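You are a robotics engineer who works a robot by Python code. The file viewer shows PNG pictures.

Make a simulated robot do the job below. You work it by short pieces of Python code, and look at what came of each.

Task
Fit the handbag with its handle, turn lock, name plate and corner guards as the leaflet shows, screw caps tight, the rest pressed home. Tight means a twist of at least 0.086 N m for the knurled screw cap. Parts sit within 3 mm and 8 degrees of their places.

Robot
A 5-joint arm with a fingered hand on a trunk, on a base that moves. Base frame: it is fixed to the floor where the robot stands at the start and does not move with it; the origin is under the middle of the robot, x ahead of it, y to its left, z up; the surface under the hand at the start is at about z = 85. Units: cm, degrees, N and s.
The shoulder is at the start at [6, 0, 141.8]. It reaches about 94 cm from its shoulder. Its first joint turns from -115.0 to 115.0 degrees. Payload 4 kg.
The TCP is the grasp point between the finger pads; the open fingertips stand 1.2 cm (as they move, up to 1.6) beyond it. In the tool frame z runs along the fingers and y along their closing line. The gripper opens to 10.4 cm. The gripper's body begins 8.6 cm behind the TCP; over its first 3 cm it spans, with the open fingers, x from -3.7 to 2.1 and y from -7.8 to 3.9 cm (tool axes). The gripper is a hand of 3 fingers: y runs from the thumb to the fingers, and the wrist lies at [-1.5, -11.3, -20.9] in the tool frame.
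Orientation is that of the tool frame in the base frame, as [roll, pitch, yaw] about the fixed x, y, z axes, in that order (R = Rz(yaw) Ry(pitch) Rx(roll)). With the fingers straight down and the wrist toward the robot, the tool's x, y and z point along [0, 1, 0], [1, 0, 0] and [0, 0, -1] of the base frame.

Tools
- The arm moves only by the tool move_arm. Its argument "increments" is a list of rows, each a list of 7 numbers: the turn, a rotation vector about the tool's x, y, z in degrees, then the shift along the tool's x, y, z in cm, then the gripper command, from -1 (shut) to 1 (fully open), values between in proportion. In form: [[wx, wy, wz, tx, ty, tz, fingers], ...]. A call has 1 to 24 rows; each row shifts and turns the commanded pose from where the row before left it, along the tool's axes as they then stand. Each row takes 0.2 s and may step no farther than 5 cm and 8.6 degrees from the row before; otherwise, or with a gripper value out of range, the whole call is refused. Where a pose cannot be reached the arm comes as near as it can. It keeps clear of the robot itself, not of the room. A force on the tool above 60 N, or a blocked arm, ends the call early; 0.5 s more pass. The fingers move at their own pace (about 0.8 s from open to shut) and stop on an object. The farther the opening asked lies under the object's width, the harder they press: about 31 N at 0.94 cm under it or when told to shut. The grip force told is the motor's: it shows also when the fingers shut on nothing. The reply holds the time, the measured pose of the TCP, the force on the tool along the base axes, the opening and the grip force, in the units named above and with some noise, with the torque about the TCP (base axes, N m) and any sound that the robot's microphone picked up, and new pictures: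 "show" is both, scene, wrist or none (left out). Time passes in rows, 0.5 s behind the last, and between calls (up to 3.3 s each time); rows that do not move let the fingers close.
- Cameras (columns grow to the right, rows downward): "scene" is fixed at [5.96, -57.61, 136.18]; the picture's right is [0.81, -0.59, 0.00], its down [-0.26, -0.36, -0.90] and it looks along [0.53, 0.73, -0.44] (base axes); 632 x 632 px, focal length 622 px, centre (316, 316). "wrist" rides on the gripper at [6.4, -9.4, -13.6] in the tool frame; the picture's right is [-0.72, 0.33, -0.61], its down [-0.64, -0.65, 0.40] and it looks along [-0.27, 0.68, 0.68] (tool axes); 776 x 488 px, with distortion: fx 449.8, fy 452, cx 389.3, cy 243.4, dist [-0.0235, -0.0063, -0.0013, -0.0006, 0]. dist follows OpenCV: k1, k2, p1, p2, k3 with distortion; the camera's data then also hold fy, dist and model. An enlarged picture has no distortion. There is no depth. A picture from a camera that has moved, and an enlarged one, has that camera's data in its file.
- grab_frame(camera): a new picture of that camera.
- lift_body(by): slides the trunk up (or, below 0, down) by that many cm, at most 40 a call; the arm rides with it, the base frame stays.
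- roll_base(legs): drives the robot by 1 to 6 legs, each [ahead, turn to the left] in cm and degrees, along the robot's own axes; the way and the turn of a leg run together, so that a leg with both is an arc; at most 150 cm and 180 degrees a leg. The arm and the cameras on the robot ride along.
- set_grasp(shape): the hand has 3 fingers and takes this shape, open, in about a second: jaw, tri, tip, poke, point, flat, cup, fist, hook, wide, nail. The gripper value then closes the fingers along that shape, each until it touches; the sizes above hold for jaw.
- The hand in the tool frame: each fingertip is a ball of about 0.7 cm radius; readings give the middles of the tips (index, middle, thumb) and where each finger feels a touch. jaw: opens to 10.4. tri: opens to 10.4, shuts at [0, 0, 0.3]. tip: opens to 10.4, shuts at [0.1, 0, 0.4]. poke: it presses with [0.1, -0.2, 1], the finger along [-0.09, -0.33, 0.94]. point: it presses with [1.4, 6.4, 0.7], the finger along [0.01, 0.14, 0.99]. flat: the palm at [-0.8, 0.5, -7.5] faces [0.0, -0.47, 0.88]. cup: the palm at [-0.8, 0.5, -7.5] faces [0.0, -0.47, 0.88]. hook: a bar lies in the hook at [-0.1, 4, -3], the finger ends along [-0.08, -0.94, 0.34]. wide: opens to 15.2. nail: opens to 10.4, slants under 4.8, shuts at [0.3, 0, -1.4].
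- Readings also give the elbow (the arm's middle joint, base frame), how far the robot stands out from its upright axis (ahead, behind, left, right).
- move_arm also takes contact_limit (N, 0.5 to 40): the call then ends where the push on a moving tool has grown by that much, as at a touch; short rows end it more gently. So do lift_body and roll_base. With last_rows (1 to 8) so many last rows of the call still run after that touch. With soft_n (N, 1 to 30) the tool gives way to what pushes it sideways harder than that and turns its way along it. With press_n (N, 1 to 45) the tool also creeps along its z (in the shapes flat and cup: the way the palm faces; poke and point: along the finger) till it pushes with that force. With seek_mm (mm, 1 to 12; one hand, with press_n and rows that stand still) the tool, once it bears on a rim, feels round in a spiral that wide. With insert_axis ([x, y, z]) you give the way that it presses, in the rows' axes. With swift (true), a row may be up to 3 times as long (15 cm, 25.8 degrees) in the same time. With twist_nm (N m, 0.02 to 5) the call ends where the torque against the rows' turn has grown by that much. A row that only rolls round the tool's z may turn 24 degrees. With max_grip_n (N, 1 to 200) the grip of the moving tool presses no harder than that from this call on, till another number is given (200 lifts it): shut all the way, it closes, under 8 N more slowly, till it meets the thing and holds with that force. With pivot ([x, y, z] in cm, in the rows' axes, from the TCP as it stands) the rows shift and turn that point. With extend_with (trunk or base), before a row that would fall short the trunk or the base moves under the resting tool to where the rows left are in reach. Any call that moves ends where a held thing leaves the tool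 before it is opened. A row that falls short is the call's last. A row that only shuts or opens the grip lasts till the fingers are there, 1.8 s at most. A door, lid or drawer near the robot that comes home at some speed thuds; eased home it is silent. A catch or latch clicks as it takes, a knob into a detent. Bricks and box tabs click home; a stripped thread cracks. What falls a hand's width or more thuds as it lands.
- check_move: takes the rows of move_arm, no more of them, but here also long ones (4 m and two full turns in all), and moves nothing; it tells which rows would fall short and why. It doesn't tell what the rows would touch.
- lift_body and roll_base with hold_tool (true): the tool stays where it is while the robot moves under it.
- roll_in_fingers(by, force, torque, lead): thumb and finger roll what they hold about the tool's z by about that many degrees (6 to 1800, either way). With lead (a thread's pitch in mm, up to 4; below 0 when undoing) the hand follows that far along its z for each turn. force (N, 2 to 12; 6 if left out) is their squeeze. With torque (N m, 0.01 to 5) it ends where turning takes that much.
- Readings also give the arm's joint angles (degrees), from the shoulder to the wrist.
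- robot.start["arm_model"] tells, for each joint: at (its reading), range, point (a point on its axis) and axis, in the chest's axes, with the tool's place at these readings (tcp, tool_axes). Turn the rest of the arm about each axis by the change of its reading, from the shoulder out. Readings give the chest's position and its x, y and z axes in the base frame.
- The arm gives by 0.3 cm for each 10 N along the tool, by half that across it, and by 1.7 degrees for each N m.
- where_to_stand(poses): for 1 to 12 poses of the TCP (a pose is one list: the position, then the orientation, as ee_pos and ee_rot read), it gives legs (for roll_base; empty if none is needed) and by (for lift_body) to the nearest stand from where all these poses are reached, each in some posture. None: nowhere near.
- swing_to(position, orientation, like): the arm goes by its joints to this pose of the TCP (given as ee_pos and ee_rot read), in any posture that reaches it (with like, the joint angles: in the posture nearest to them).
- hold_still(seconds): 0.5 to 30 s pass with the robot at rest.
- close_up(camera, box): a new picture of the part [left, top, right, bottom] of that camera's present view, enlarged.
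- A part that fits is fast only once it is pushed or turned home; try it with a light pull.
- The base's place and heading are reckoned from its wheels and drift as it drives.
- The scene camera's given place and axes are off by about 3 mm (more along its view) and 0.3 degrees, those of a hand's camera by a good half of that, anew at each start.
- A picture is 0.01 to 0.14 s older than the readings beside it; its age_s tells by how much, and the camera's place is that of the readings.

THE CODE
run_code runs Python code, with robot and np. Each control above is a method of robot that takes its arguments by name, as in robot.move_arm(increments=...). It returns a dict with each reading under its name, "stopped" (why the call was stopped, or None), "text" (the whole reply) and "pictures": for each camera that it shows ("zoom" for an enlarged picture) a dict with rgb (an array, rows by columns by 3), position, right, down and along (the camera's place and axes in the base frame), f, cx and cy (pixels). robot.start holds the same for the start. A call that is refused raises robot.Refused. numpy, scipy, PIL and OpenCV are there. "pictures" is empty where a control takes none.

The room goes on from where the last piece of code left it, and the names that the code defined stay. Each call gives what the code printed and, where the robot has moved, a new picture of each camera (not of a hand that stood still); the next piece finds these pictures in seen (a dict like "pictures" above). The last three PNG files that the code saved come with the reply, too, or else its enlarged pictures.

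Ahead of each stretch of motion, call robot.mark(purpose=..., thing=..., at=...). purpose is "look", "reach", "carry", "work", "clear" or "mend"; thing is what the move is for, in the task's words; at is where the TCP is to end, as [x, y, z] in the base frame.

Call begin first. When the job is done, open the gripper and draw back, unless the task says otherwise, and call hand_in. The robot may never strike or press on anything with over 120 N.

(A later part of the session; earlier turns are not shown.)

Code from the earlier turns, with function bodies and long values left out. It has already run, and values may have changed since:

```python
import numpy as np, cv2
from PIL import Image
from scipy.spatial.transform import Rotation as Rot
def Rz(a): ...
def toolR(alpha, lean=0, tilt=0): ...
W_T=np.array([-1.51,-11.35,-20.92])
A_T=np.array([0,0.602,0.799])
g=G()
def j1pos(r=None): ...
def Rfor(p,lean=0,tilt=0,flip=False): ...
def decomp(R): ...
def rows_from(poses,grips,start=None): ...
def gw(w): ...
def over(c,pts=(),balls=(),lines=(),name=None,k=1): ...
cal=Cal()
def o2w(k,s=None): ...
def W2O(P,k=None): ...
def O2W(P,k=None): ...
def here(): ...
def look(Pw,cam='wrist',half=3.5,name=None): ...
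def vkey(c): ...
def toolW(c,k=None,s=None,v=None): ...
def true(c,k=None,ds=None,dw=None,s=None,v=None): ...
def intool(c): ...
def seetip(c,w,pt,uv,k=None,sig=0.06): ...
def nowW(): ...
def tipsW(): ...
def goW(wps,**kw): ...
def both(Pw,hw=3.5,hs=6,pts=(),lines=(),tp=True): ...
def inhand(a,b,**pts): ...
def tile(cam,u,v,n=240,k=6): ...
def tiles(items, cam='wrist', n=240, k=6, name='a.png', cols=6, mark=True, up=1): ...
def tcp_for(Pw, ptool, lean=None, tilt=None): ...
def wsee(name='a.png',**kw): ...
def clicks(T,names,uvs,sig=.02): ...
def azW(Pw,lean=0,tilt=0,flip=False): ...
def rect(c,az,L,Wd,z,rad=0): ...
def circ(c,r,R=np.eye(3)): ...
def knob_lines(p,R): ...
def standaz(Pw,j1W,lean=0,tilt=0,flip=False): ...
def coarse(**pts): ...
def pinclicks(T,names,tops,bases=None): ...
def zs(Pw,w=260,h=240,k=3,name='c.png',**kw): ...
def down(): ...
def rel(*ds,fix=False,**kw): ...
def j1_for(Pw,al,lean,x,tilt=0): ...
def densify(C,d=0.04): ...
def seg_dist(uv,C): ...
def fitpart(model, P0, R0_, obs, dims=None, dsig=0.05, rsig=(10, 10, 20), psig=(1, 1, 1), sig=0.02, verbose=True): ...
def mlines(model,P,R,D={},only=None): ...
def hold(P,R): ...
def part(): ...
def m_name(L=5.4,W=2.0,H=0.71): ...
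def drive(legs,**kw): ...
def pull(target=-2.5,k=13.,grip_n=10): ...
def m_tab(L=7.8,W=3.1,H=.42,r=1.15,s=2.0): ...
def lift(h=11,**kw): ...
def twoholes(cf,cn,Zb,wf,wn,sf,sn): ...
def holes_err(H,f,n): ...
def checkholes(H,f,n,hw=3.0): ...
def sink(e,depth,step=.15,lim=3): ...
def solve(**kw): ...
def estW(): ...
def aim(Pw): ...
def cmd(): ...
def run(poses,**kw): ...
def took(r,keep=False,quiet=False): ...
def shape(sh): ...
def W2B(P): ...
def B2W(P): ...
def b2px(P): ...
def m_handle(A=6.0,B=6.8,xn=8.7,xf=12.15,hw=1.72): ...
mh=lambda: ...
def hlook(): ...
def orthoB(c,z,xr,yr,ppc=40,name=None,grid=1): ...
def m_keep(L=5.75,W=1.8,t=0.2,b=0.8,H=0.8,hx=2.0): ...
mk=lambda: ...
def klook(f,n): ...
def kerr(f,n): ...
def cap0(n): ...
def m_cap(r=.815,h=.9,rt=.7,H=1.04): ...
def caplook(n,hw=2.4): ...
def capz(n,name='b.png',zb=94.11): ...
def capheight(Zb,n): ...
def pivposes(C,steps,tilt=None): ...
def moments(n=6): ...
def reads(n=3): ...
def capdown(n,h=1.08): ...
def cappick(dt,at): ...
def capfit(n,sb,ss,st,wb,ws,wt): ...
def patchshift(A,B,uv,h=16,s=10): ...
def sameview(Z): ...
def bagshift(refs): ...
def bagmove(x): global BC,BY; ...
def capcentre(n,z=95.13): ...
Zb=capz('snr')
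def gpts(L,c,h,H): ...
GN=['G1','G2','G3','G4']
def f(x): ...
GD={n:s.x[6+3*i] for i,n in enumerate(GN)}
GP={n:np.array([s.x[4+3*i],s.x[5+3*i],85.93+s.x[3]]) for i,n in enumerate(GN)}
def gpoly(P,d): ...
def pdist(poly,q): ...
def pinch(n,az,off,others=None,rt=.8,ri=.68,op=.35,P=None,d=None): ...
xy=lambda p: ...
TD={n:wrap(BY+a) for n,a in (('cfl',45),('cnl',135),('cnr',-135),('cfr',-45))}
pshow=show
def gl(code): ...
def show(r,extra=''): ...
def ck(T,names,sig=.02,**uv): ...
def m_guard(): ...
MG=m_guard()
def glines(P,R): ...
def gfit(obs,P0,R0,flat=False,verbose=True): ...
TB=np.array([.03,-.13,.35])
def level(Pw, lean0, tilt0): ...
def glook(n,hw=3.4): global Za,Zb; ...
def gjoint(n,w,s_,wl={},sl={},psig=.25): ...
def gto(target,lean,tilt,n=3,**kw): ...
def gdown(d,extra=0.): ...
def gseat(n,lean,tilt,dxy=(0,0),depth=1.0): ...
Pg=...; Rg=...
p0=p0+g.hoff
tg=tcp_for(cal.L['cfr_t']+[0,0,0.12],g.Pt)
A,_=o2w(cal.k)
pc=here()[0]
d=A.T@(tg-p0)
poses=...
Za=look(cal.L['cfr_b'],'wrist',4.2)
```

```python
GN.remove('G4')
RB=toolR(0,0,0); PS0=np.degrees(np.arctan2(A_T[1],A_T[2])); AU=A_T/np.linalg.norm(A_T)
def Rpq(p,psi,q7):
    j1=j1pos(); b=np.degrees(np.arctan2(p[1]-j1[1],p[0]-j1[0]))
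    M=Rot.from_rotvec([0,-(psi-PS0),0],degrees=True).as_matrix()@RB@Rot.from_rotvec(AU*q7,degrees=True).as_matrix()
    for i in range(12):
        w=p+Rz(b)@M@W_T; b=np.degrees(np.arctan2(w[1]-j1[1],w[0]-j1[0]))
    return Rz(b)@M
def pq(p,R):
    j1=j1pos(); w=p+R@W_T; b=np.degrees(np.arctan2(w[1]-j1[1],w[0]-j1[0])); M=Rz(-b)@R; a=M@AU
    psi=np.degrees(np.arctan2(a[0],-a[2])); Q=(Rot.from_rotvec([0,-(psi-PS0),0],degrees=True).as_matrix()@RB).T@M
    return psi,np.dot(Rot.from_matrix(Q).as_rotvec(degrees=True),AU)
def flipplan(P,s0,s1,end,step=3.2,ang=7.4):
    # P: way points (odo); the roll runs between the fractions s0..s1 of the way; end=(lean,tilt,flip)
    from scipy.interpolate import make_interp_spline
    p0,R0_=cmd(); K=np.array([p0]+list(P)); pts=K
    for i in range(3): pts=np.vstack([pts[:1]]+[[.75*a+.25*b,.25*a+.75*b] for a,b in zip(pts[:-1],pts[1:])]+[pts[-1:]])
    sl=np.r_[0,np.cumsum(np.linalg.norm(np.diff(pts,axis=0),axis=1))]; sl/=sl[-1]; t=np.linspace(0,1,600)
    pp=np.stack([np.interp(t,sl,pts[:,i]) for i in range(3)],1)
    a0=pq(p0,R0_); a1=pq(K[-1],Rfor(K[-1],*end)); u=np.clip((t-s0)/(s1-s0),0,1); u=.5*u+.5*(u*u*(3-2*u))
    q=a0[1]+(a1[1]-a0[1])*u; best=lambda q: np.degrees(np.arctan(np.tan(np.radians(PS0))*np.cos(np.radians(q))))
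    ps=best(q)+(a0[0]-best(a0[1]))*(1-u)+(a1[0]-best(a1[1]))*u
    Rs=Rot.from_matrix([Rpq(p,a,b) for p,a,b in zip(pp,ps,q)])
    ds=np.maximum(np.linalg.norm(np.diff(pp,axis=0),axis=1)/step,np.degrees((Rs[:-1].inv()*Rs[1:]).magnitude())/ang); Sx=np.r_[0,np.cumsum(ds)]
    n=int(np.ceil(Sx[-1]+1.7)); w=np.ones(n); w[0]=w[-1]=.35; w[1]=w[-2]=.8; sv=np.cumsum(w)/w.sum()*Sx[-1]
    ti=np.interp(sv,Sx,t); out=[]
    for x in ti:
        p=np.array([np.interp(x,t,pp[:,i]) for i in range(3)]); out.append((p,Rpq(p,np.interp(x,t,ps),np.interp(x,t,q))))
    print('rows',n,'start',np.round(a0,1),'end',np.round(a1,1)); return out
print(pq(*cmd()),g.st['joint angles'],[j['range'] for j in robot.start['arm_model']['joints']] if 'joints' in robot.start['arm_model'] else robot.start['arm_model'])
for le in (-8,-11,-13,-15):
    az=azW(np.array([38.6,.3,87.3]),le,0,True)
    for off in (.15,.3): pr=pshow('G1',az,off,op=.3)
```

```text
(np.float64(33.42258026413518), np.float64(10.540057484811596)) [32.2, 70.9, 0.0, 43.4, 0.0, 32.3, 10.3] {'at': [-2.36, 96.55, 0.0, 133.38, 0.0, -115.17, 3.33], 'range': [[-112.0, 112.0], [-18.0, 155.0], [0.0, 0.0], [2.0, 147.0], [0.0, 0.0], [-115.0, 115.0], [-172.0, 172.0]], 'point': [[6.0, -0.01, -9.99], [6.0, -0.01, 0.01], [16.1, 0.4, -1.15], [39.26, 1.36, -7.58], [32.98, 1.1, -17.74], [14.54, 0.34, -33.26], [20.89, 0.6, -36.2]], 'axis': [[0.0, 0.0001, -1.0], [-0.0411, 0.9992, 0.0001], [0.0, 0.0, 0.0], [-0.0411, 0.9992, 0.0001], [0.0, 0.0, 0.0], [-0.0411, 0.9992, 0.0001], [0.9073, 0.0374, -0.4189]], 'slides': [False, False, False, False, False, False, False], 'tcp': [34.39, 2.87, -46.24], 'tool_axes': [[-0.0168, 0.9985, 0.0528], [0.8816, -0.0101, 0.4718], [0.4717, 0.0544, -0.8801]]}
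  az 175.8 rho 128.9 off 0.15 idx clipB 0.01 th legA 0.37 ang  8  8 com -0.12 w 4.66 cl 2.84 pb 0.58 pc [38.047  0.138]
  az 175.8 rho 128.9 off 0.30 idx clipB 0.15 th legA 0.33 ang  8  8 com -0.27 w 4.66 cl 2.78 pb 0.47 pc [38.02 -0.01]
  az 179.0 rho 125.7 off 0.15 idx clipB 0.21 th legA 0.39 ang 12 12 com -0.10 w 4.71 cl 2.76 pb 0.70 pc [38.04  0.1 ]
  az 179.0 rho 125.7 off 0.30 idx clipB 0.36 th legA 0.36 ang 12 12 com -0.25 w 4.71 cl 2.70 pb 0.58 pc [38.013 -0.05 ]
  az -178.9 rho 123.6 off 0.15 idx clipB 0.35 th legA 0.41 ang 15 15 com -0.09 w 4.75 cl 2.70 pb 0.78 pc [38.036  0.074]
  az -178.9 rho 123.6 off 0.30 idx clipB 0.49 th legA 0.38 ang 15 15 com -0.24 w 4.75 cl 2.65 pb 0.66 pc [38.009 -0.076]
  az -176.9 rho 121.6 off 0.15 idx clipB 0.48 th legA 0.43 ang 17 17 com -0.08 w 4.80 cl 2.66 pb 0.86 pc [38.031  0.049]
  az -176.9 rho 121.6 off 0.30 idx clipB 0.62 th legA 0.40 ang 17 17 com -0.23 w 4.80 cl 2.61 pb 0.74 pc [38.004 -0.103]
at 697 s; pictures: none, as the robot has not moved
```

```python
g.lean,g.tilt,g.flip=-13.,0.,True
az=azW(np.array([38.0,.05,87.3]),g.lean,0,True); pr=pshow('G1',az,.2,op=.3)
tg=tcp_for(np.r_[pr['mid'],89.0],TB); print(tg)
poses=flipplan([aim(w) for w in ([76.8,35,101],[57,19,102],[39.5,1.5,97],tg)],.1,.8,(g.lean,0,True))
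print(np.array([O2W(p) for p,R in poses]).round(1)[::3]); print([round(np.degrees(np.arccos(-R[2,2]))) for p,R in poses])
rows=rows_from(poses,[gw(5.35)]*len(poses))
print(np.abs(np.array(rows)[:,:3]).max(), robot.check_move(increments=rows[:24])['text'][:400])
print(robot.check_move(increments=rows_from(poses[1::2]+[poses[-1]],[gw(5.35)]*40))['text'][:400])
```

```text
az 180.5 rho 124.3 off 0.20 idx clipB 0.35 th legA 0.40 ang 14 14 com -0.14 w 4.74 cl 2.70 pb 0.72 pc [38.028  0.032]
[37.898 -0.018 89.348]
rows 33 start [33.4 10.5] end [-38.9 159. ]
[[ 77.6  35.3  95.9]
 [ 72.9  31.8 100.8]
 [ 68.   27.9 101.4]
 [ 64.3  24.8 101.6]
 [ 61.1  22.1 101.5]
 [ 58.2  19.6 101.3]
 [ 55.3  17.  101. ]
 [ 52.2  14.  100.4]
 [ 48.6  10.5  99.6]
 [ 44.    5.9  98. ]
 [ 38.7   0.7  92.9]]
[7, 7, 8, 11, 15, 18, 21, 25, 27, 30, 32, 34, 35, 36, 37, 37, 37, 36, 36, 34, 33, 31, 28, 26, 23, 20, 17, 14, 13, 13, 13, 13, 13]
7.336448023817346 every row is in reach
fingertips at the last pose, as now bent (base frame): [[46.8, 10.5, 98.8], [49.4, 11.0, 104.6], [52.1, 14.3, 100.4]]
every row is in reach
fingertips at the last pose, as now bent (base frame): [[34.2, 0.6, 89.0], [37.8, 0.3, 94.2], [40.9, 0.6, 89.1]]
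at 697 s; pictures: scene, wrist
```

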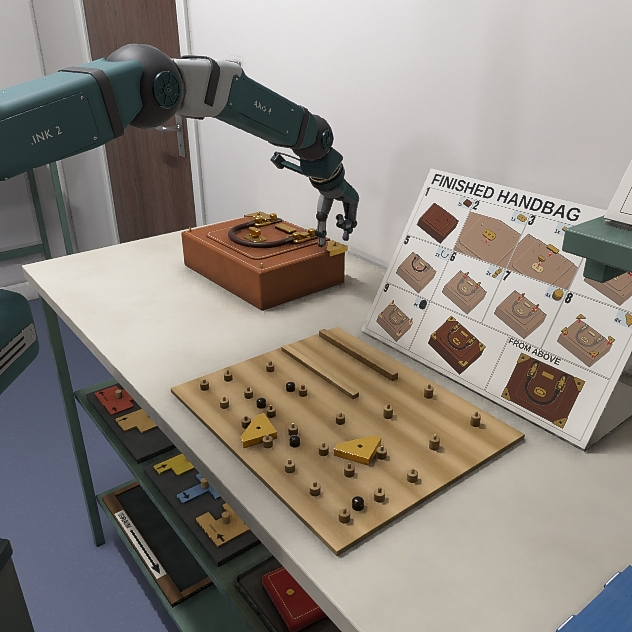

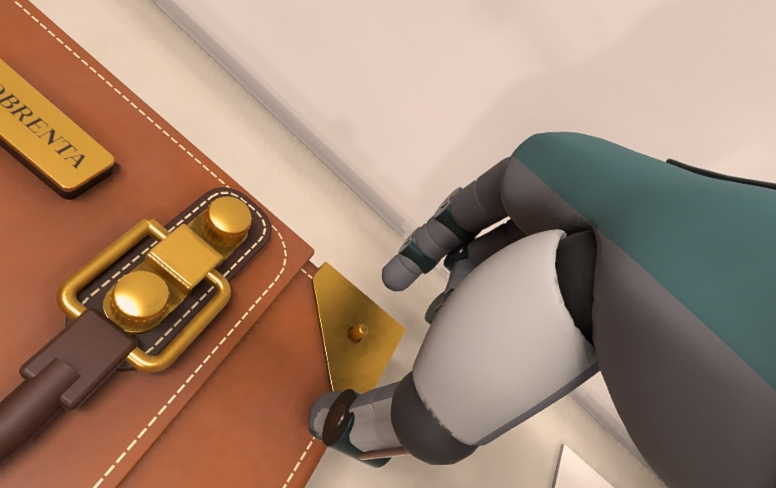

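```python
robot.mark(purpose="reach",thing="corner guard",at=[float(v) for v in W2O(tg-[0,0,2.2])])
r=run(poses,grip=gw(5.35))
print(r['joint angles'],r['fingertips'])
names=['G1','G3','pa','pb','pc','pd','pe','pf','pg','p2','pk','pj']; T=tiles(names,n=260,k=4)
```

```text
t 702.0 odo [49.43 12.15 99.89] W [49.93 11.61 99.89] azW -143.5 lean -22.8 tilt 12.8 F [0.3, -0.1, 0.8] M [-0.02, 0.02, -0.02] w 5.25 gf 0.0  
    joints allow a turn about the tool's z of: [0.0, 0.0]
t 704.2 odo [37.52  0.5  89.33] W [38.14 -0.16 89.33] azW -179.4 lean -13.5 tilt -0.0 F [-0.2, -0.4, 0.2] M [-0.02, 0.0, 0.0] w 5.25 gf 0.0  
    joints allow a turn about the tool's z of: [0.0, 0.0]
[66.5, 47.4, 0.0, 106.0, 0.0, 65.7, 158.3] [[0.02, 3.23, 0.32], [-0.96, -0.29, -4.69], [-0.02, -3.43, 0.29]]
at 704 s; pictures: scene, wrist, a.png
```

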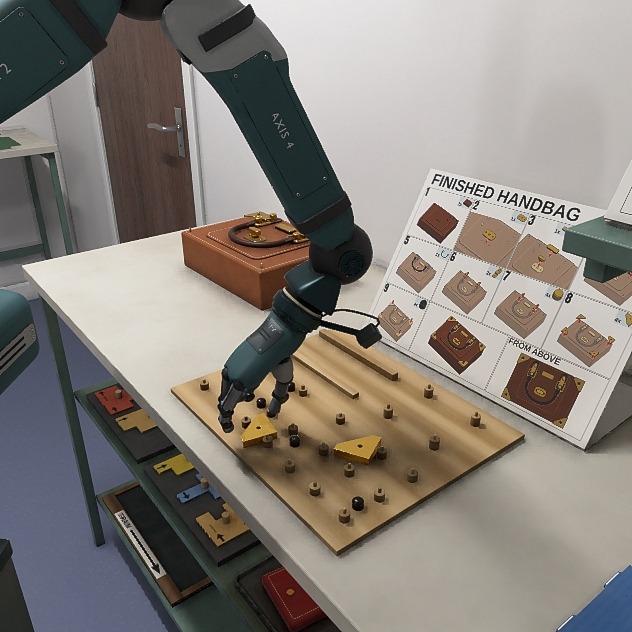

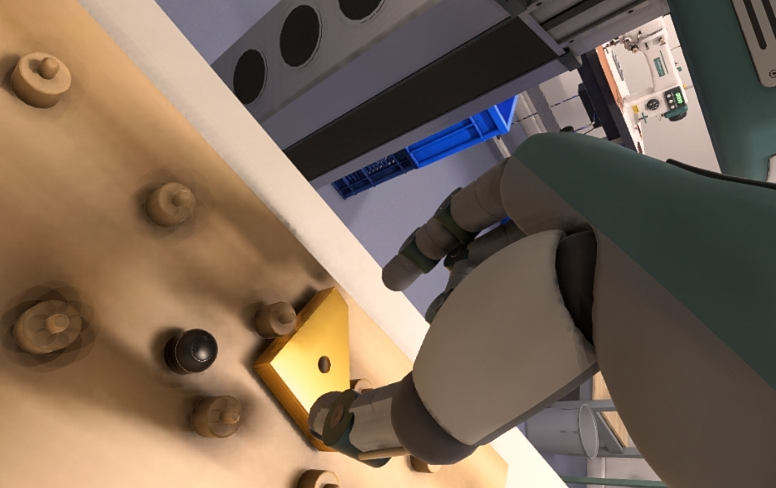

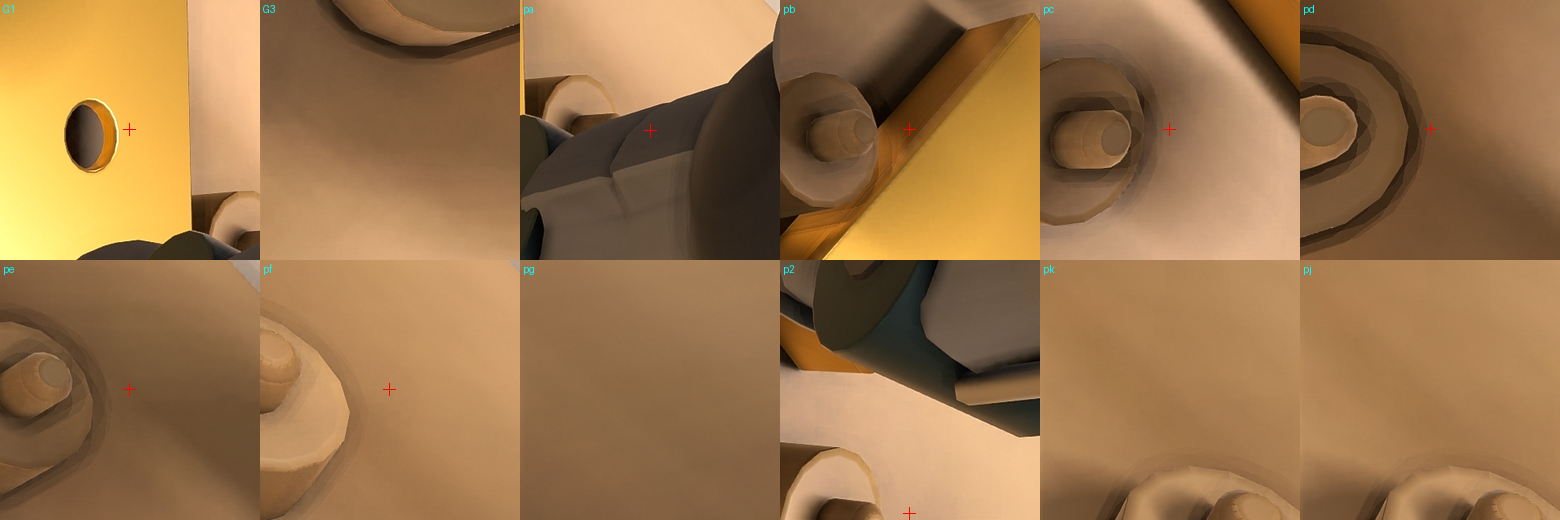

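```python
ck(T,names,G1=(92,135),pb=(863,132),pc=(1116,136),pd=(1325,126),pe=(57,375),pf=(275,348),sig=.025)
solve(only=cal.k); print(nowW()[0],decomp(nowW()[1]))
tw=tipsW(); print(tw)
a,b=both(GP['G1']+[0,0,1],4.6,5.5,lines=glines(GP['G1'],Rz(GD['G1'])),pts=[np.r_[pr['qi'],86.8],np.r_[pr['qt'],86.8]])
```

```text
rms cm 0.065 worst [(('pc', 18, 'W'), [-0.04, 0.06]), (('pd', 18, 'W'), [-0.02, 0.07]), (('board_fl', 18, 'W'), [0.03, -0.16])]
stand 18 [ 0.276 -0.359  0.084] view [-0.034  0.171 -0.099 -0.01   0.028 -0.004]
[37.501  0.443 89.248] (np.float64(-179.99990791395302), np.float64(-13.665569866117048), np.float64(-0.13887871226479942))
[[34.27   0.499 88.94 ]
 [37.802  0.268 94.031]
 [40.93   0.531 88.962]]
at 704 s; pictures: a.png, b.png
```

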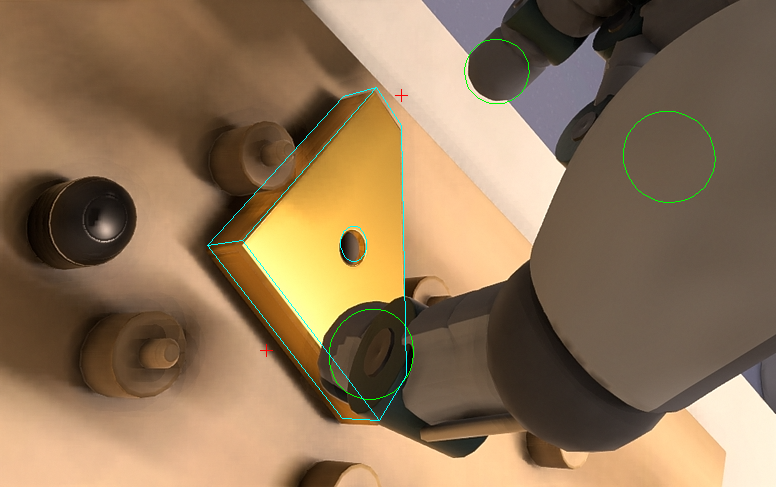

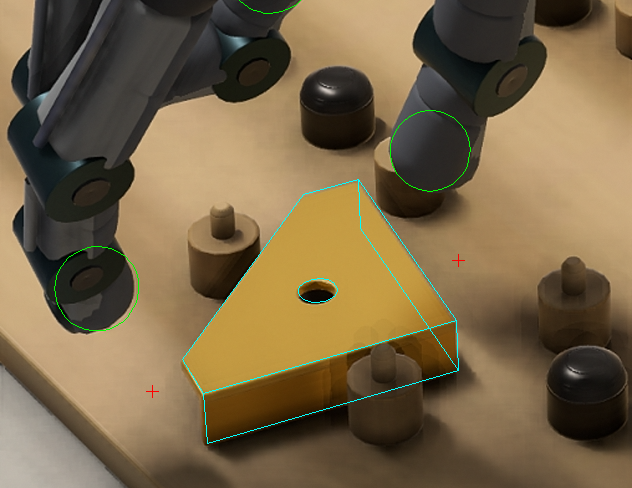

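```python
mid=(tw[0]+tw[2])/2; d=np.r_[pr['mid'],88.1]-mid; print(d)
r=rel([d[0]*.6,d[1]*.6,d[2]*.2],[d[0]*.4,d[1]*.4,d[2]*.5],[0,0,d[2]*.3])
tw=tipsW(); print(tw)
a,b=both(GP['G1']+[0,0,.6],4.3,5,lines=glines(GP['G1'],Rz(GD['G1'])),pts=[np.r_[pr['qi'],88.1],np.r_[pr['qt'],88.1]]); Image.open('a.png').save('c.png')
names=['G1','pb','pc','pd','pe','pf']; T=tiles(names,n=260,k=4)
```

```text
[ 0.428 -0.483 -0.851]
t 705.2 odo [37.88  0.02 88.6 ] W [38.17 -0.28 88.6 ] azW 179.6 lean -13.5 tilt -0.1 F [0.5, -0.3, 0.1] M [0.03, -0.01, -0.03] w 5.25 gf 0.0  
    joints allow a turn about the tool's z of: [0.0, 0.0]
[[34.754 -0.03  88.11 ]
 [38.276 -0.277 93.208]
 [41.414 -0.045 88.144]]
at 705 s; pictures: scene, wrist, b.png, c.png, a.png
```

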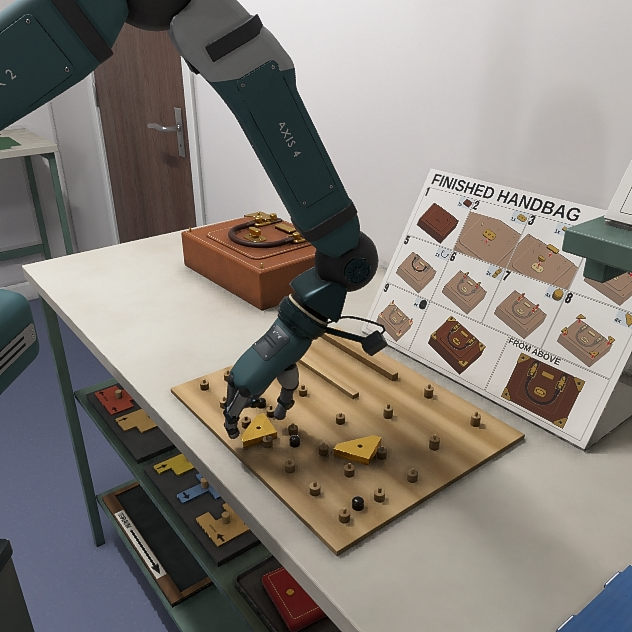

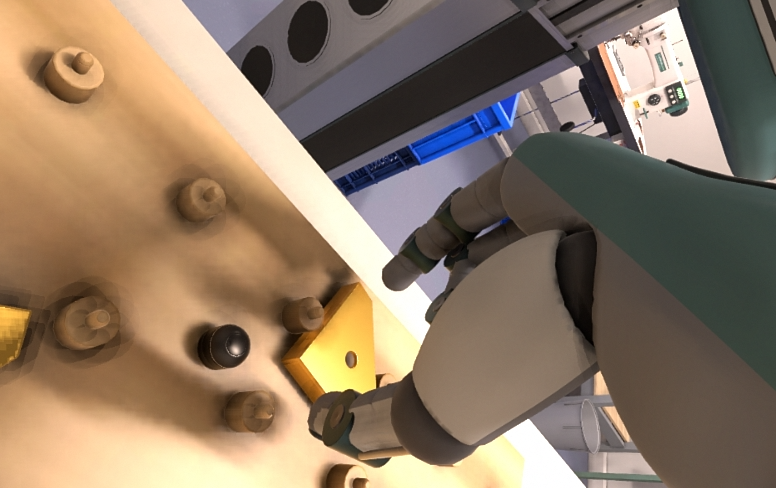

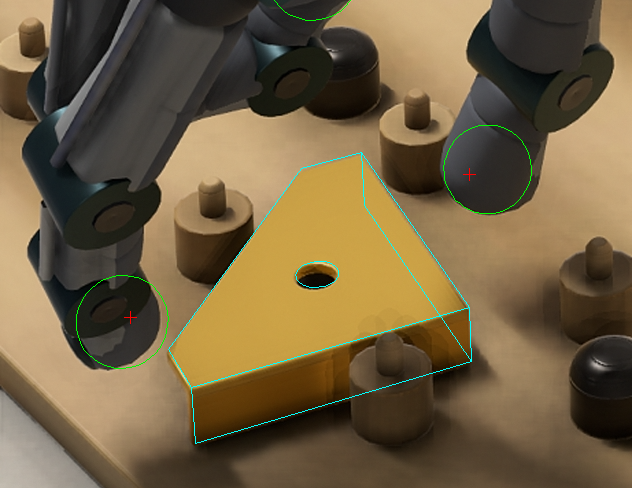

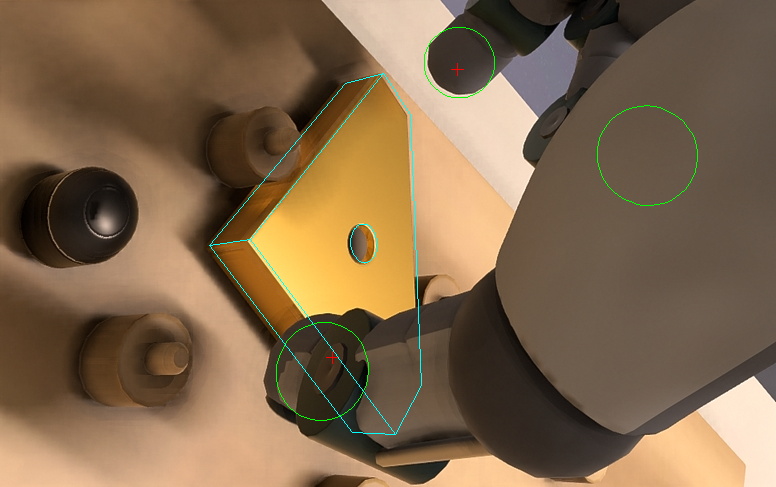

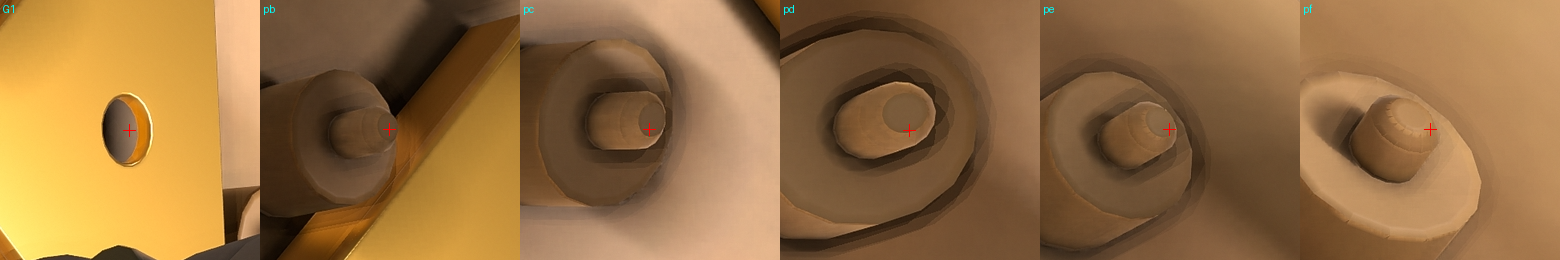

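```python
r=gdown(np.array([-.07,.03,-1.42]),0.)
tw=tipsW(); print(r['fingertips'],tw)
a,b=both(GP['G1']+[0,0,.2],4.2,4.5,lines=glines(GP['G1'],Rz(GD['G1'])),pts=[np.r_[pr['qi'],86.8],np.r_[pr['qt'],86.8]])
```

```text
t 706.9 odo [37.73  0.07 87.11] W [38.02 -0.23 87.11] azW 179.6 lean -13.5 tilt 0.0 F [-0.7, -0.1, 0.2] M [-0.02, -0.04, -0.03] w 5.25 gf 0.1  
    joints allow a turn about the tool's z of: [0.0, 0.0]
[[0.02, 3.23, 0.32], [-0.96, -0.29, -4.69], [-0.02, -3.43, 0.29]] [[34.719 -0.022 86.712]
 [38.241 -0.267 91.809]
 [41.379 -0.043 86.745]]
at 707 s; pictures: scene, wrist, a.png, b.png
```

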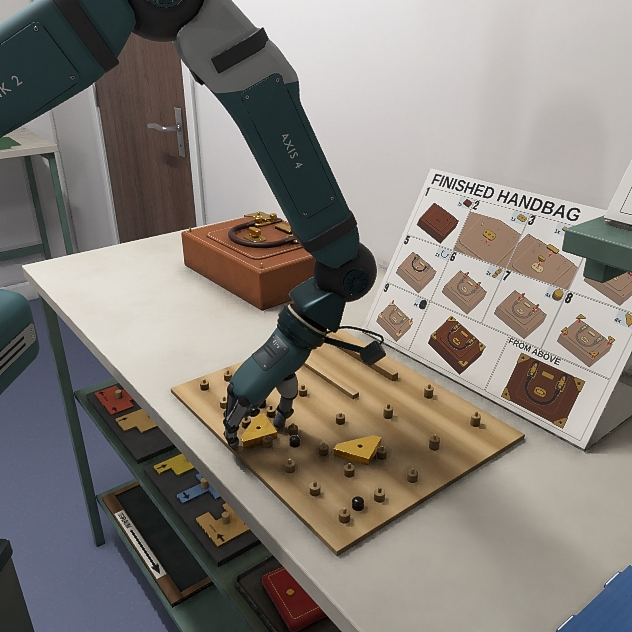

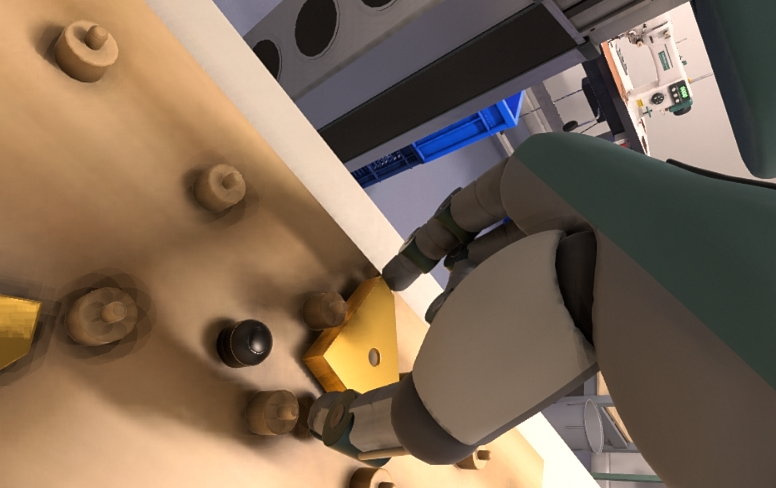

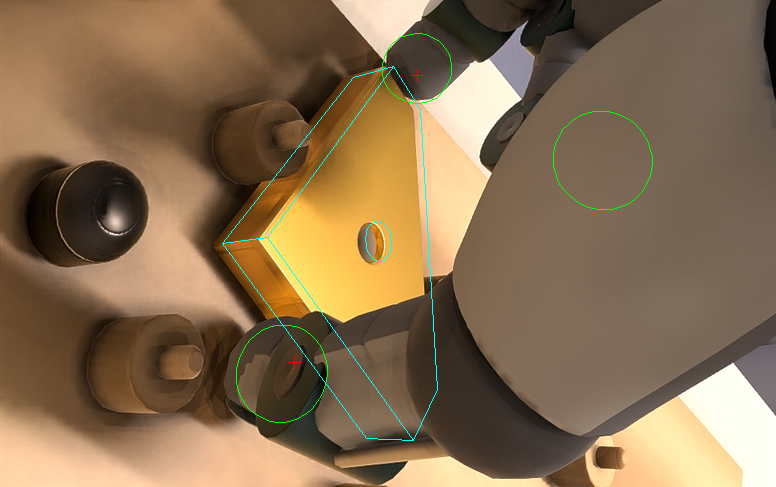

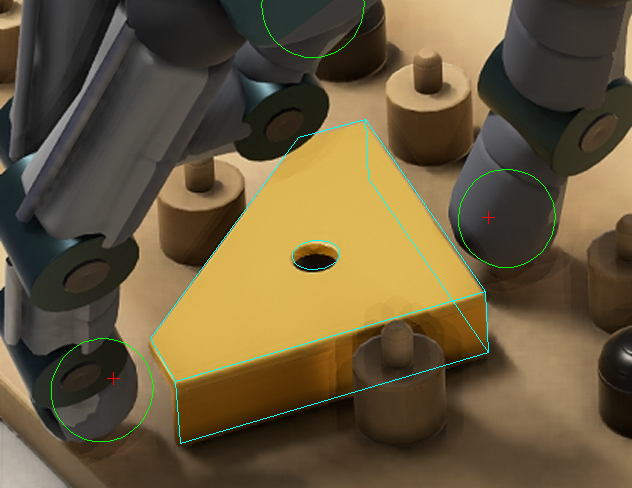

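```python
r=rel([0,-.07,-.03],[0,0,0],[0,0,0],[0,0,0],grip=-1,max_grip_n=6)
print(r['fingertips'])
assert r['gripper_width']>4.1 and abs(r['force'][2])<2
hold(GP['G1']+[0,0,0],Rz(GD['G1']))
robot.mark(purpose="carry",thing="corner guard",at=[58.6,61.2,95.0])
r=rel([0,0,.25],[0,0,.5],[0,0,.7],[0,0,.6],grip=-1,max_grip_n=6); print(r['fingertips'])
glook('cnl')
```

```text
t 708.1 odo [37.82  0.01 86.95] W [38.11 -0.29 86.95] azW 179.6 lean -13.5 tilt 0.0 F [0.7, 1.5, -0.4] M [0.02, -0.03, 0.0] w 3.34 gf 6.4  
    mean force: [0.16, 0.35, 0.8]
    touch: [[0.31, 2.58, -1.98], -, [0.02, -1.65, 0.34]]
    joints allow a turn about the tool's z of: [0.0, 0.0]
[[0.11, 1.9, 0.27], [-0.93, -0.28, -5.31], [-0.03, -2.35, 0.24]]
Traceback (most recent call last):
  File "code284", line 3, in <module>
    assert r['gripper_width']>4.1 and abs(r['force'][2])<2
           ^^^^^^^^^^^^^^^^^^^^^^^^^^^^^^^^^^^^^^^^^^^^^^^
AssertionError
at 708 s; pictures: scene, wrist
```

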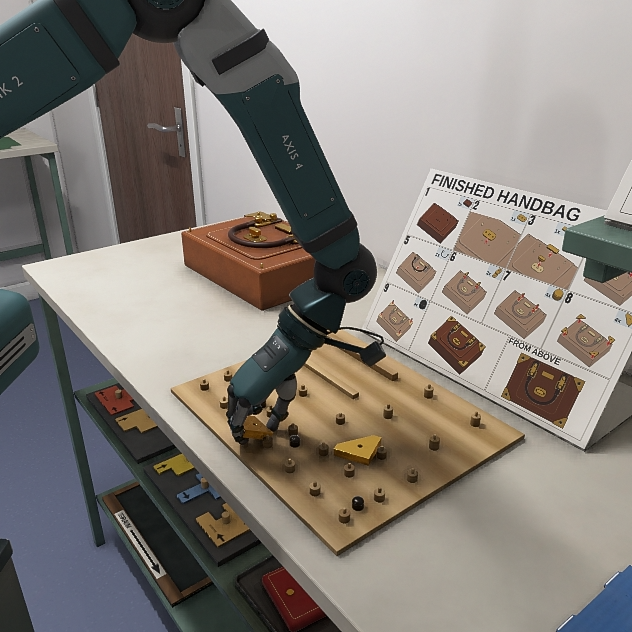

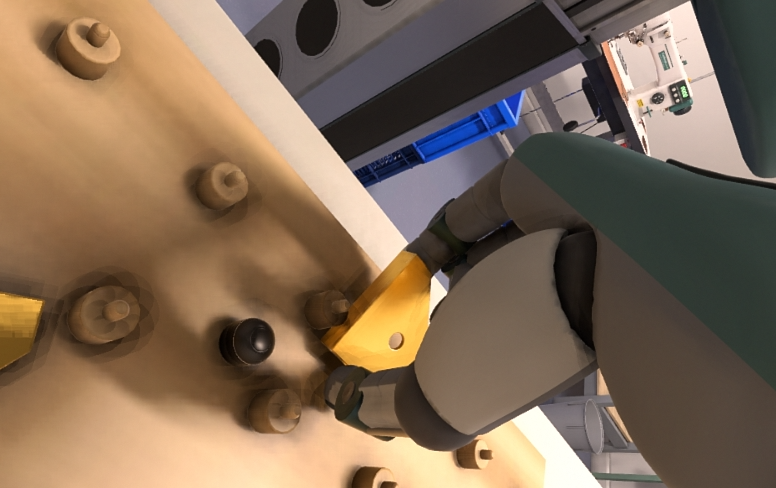

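```python
hold(GP['G1']+[0.3,0,0.9],Rz(GD['G1']))
glook('cnl')
```

```text
in hand [-0.933 -0.852 -0.719] part rpy now [  0.      0.    -55.237] tool az 179.5
at 708 s; pictures: a.png, b.png
```

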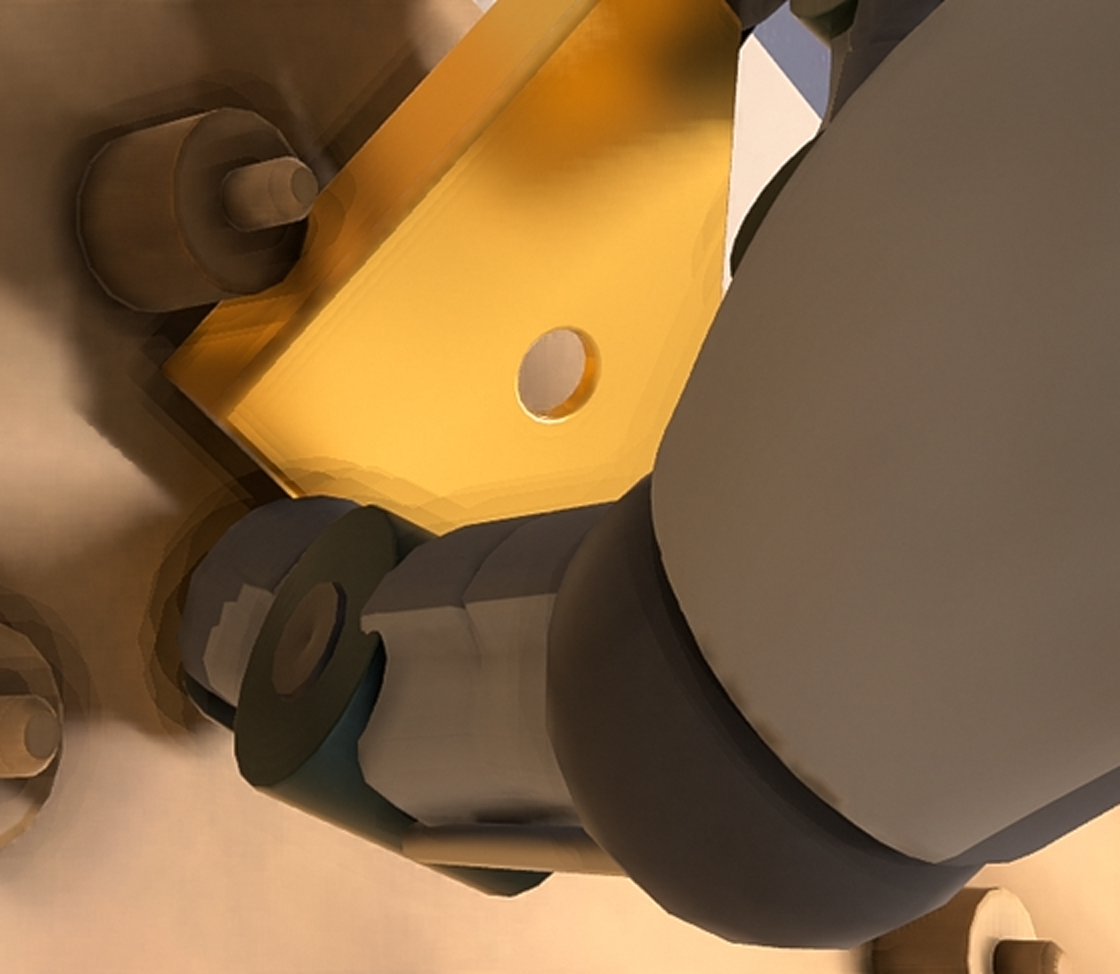

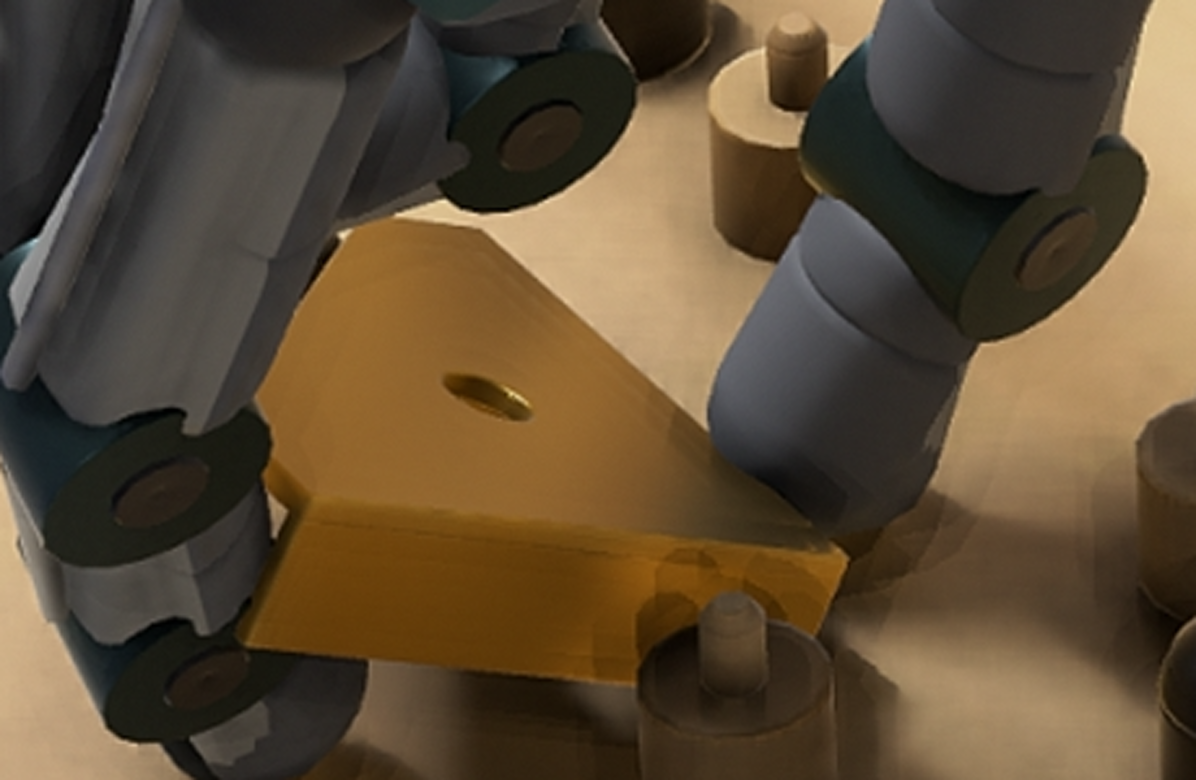

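```python
R0g=Rot.from_rotvec(np.array([np.cos(np.radians(80)),np.sin(np.radians(80)),0])*25,degrees=True).as_matrix()@Rz(GD['G1'])
Pg,Rg=gfit([(true(Za),dict(C=(228,416),Cb=(163,368),O=(558,374),B2=(742,28))),(true(Zb),dict(B1=(308,497),B1b=(241,645),C=(848,562),O=(488,397),A1=(485,230),A2=(385,217)))],GP['G1']+[0,0,.9],R0g)
for k in ['C','Cb','A1b','A1','B1b','B1','B2','A2']: print(k,(Pg+Rg@MG[k]).round(2),(GP['G1']+Rz(GD['G1'])@MG[k]).round(2))
print(tipsW(),cal.L['pa'],cal.L['pb'])
over(true(Za),lines=glines(Pg,Rg),name='a.png'); over(true(Zb),lines=glines(Pg,Rg),name='b.png')
```

```text
guard [37.978  0.428 87.73 ] rpy [-22.1  21.1 -49.1] rms 0.046 max 0.115
C [39.58 -1.42 86.79] [40.02 -1.61 87.  ]
Cb [39.04 -1.41 85.87] [40.02 -1.61 85.93]
A1b [39.04  3.21 85.9 ] [40.84  2.95 85.93]
A1 [39.58  3.21 86.82] [40.84  2.95 87.  ]
B1b [35.04 -1.42 88.19] [35.47 -0.78 85.93]
B1 [35.58 -1.43 89.11] [35.47 -0.78 87.  ]
B2 [35.58 -0.38 89.12] [35.66  0.25 87.  ]
A2 [38.67  3.21 87.35] [39.81  3.13 87.  ]
[[36.072 -0.219 86.692]
 [38.247 -0.524 92.362]
 [40.323 -0.126 86.755]] [38.245  3.102 87.5  ] [38.373 -2.074 87.5  ]
at 708 s; pictures: a.png, b.png
```

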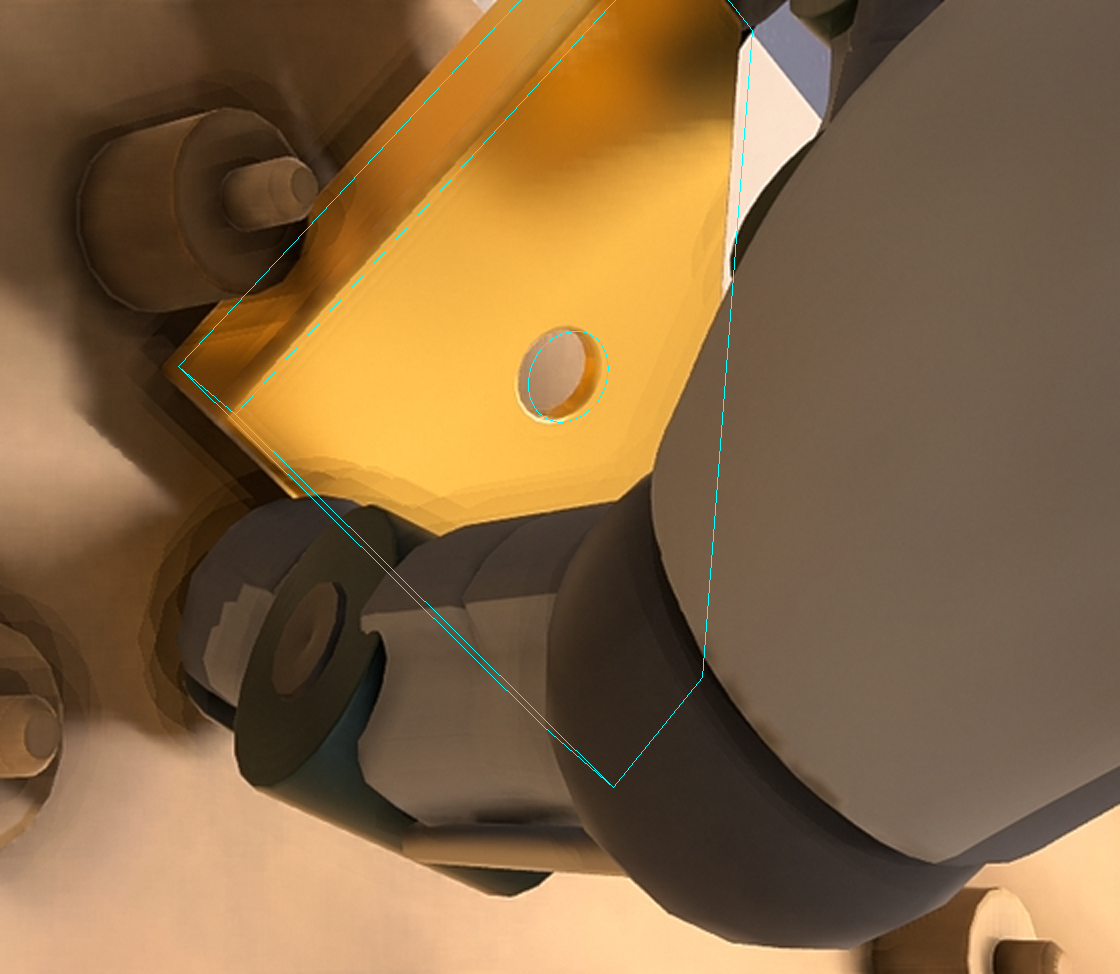

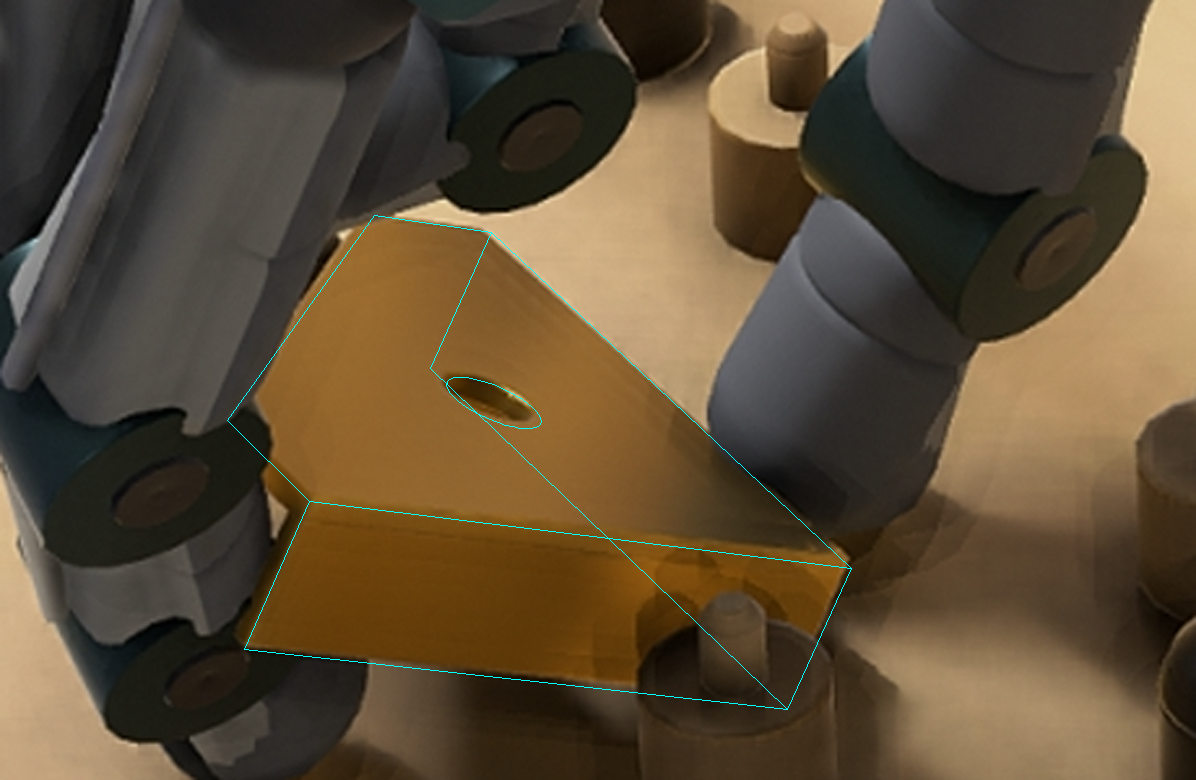

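```python
robot.mark(purpose="mend",thing="corner guard",at=[38.6,0.15,87.2])
r=rel([.5,.1,.08],[.7,.04,0],[.5,0,0],[0,0,-.06],grip=-1,max_grip_n=5)
r=rel([-.1,0,0],[-.2,0,0],[-.25,0,0],[-.25,0,0],[-.2,0,.1],[0,0,.1],grip=[gw(w_) for w_ in (3.9,4.4,4.9,5.4,5.9,5.9)])
hold(GP['G1']+[0.4,0,0],Rz(-45))
glook('cnl'); Image.open('a.png').save('c.png')
names=['pb','pc','pd','pe','pf']; T=tiles(names,n=260,k=4)
```

```text
t 709.4 odo [39.38  0.2  87.18] W [39.67 -0.1  87.18] azW -179.7 lean -13.2 tilt 0.0 F [0.4, 0.3, 0.7] M [-0.01, 0.0, 0.01] w 1.17 gf 0.7 STOP: stopped in row 4: the held thing left the tool; the commanded pose is now the measured one 
    touch: [[0.12, 2.18, -3.04], [-0.5, 1.83, -2.54], [0.24, -0.77, 0.64]]
    joints allow a turn about the tool's z of: [0.0, 0.0]
    stopped in row 4: the held thing left the tool; the commanded pose is now the measured one
Traceback (most recent call last):
  File "code287", line 2, in <module>
    r=rel([.5,.1,.08],[.7,.04,0],[.5,0,0],[0,0,-.06],grip=-1,max_grip_n=5)
  File "code57", line 7, in rel
    try: return run(poses,**kw)
                ~~~^^^^^^^^^^^^
RuntimeError: unexpected stop
at 709 s; pictures: scene, wrist
```

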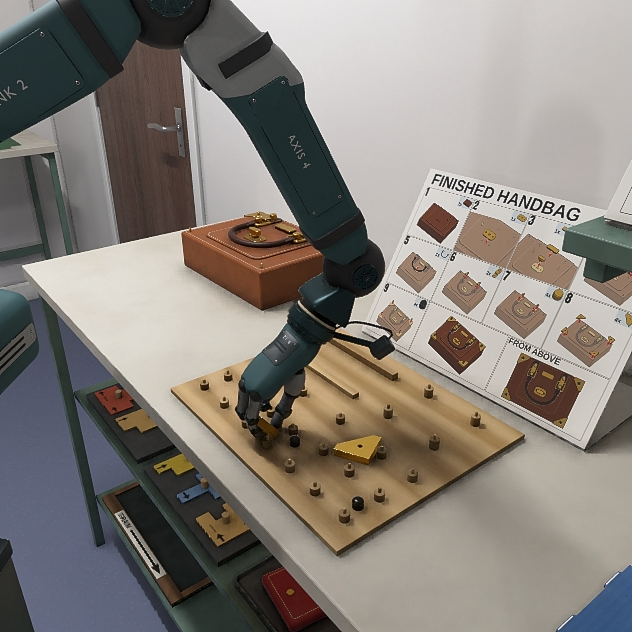

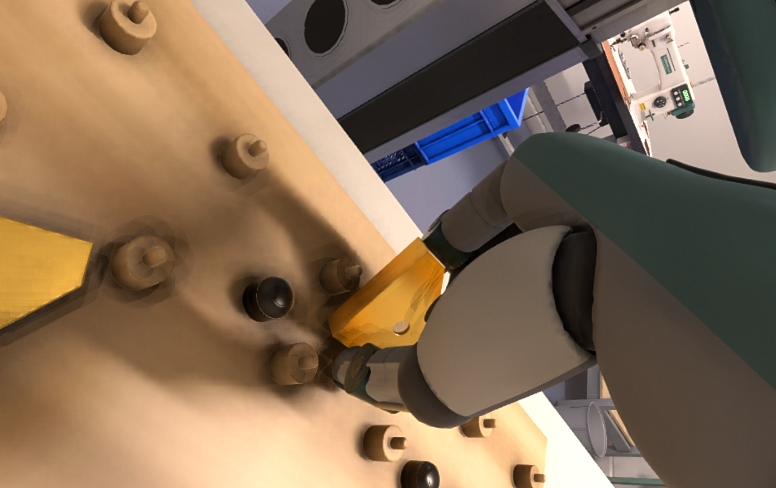

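```python
r=robot.grab_frame(camera='wrist'); print({k:r[k] for k in r if k not in('pictures','text')})
hold(np.array([39.3,0.4,88.2]),Rz(-45))
glook('cnl')
```

```text
{'stopped': None, 'taken': ''}
in hand [-0.626  0.396 -0.926] part rpy now [  0.   0. -45.] tool az -179.8
at 709 s; pictures: a.png, b.png
```

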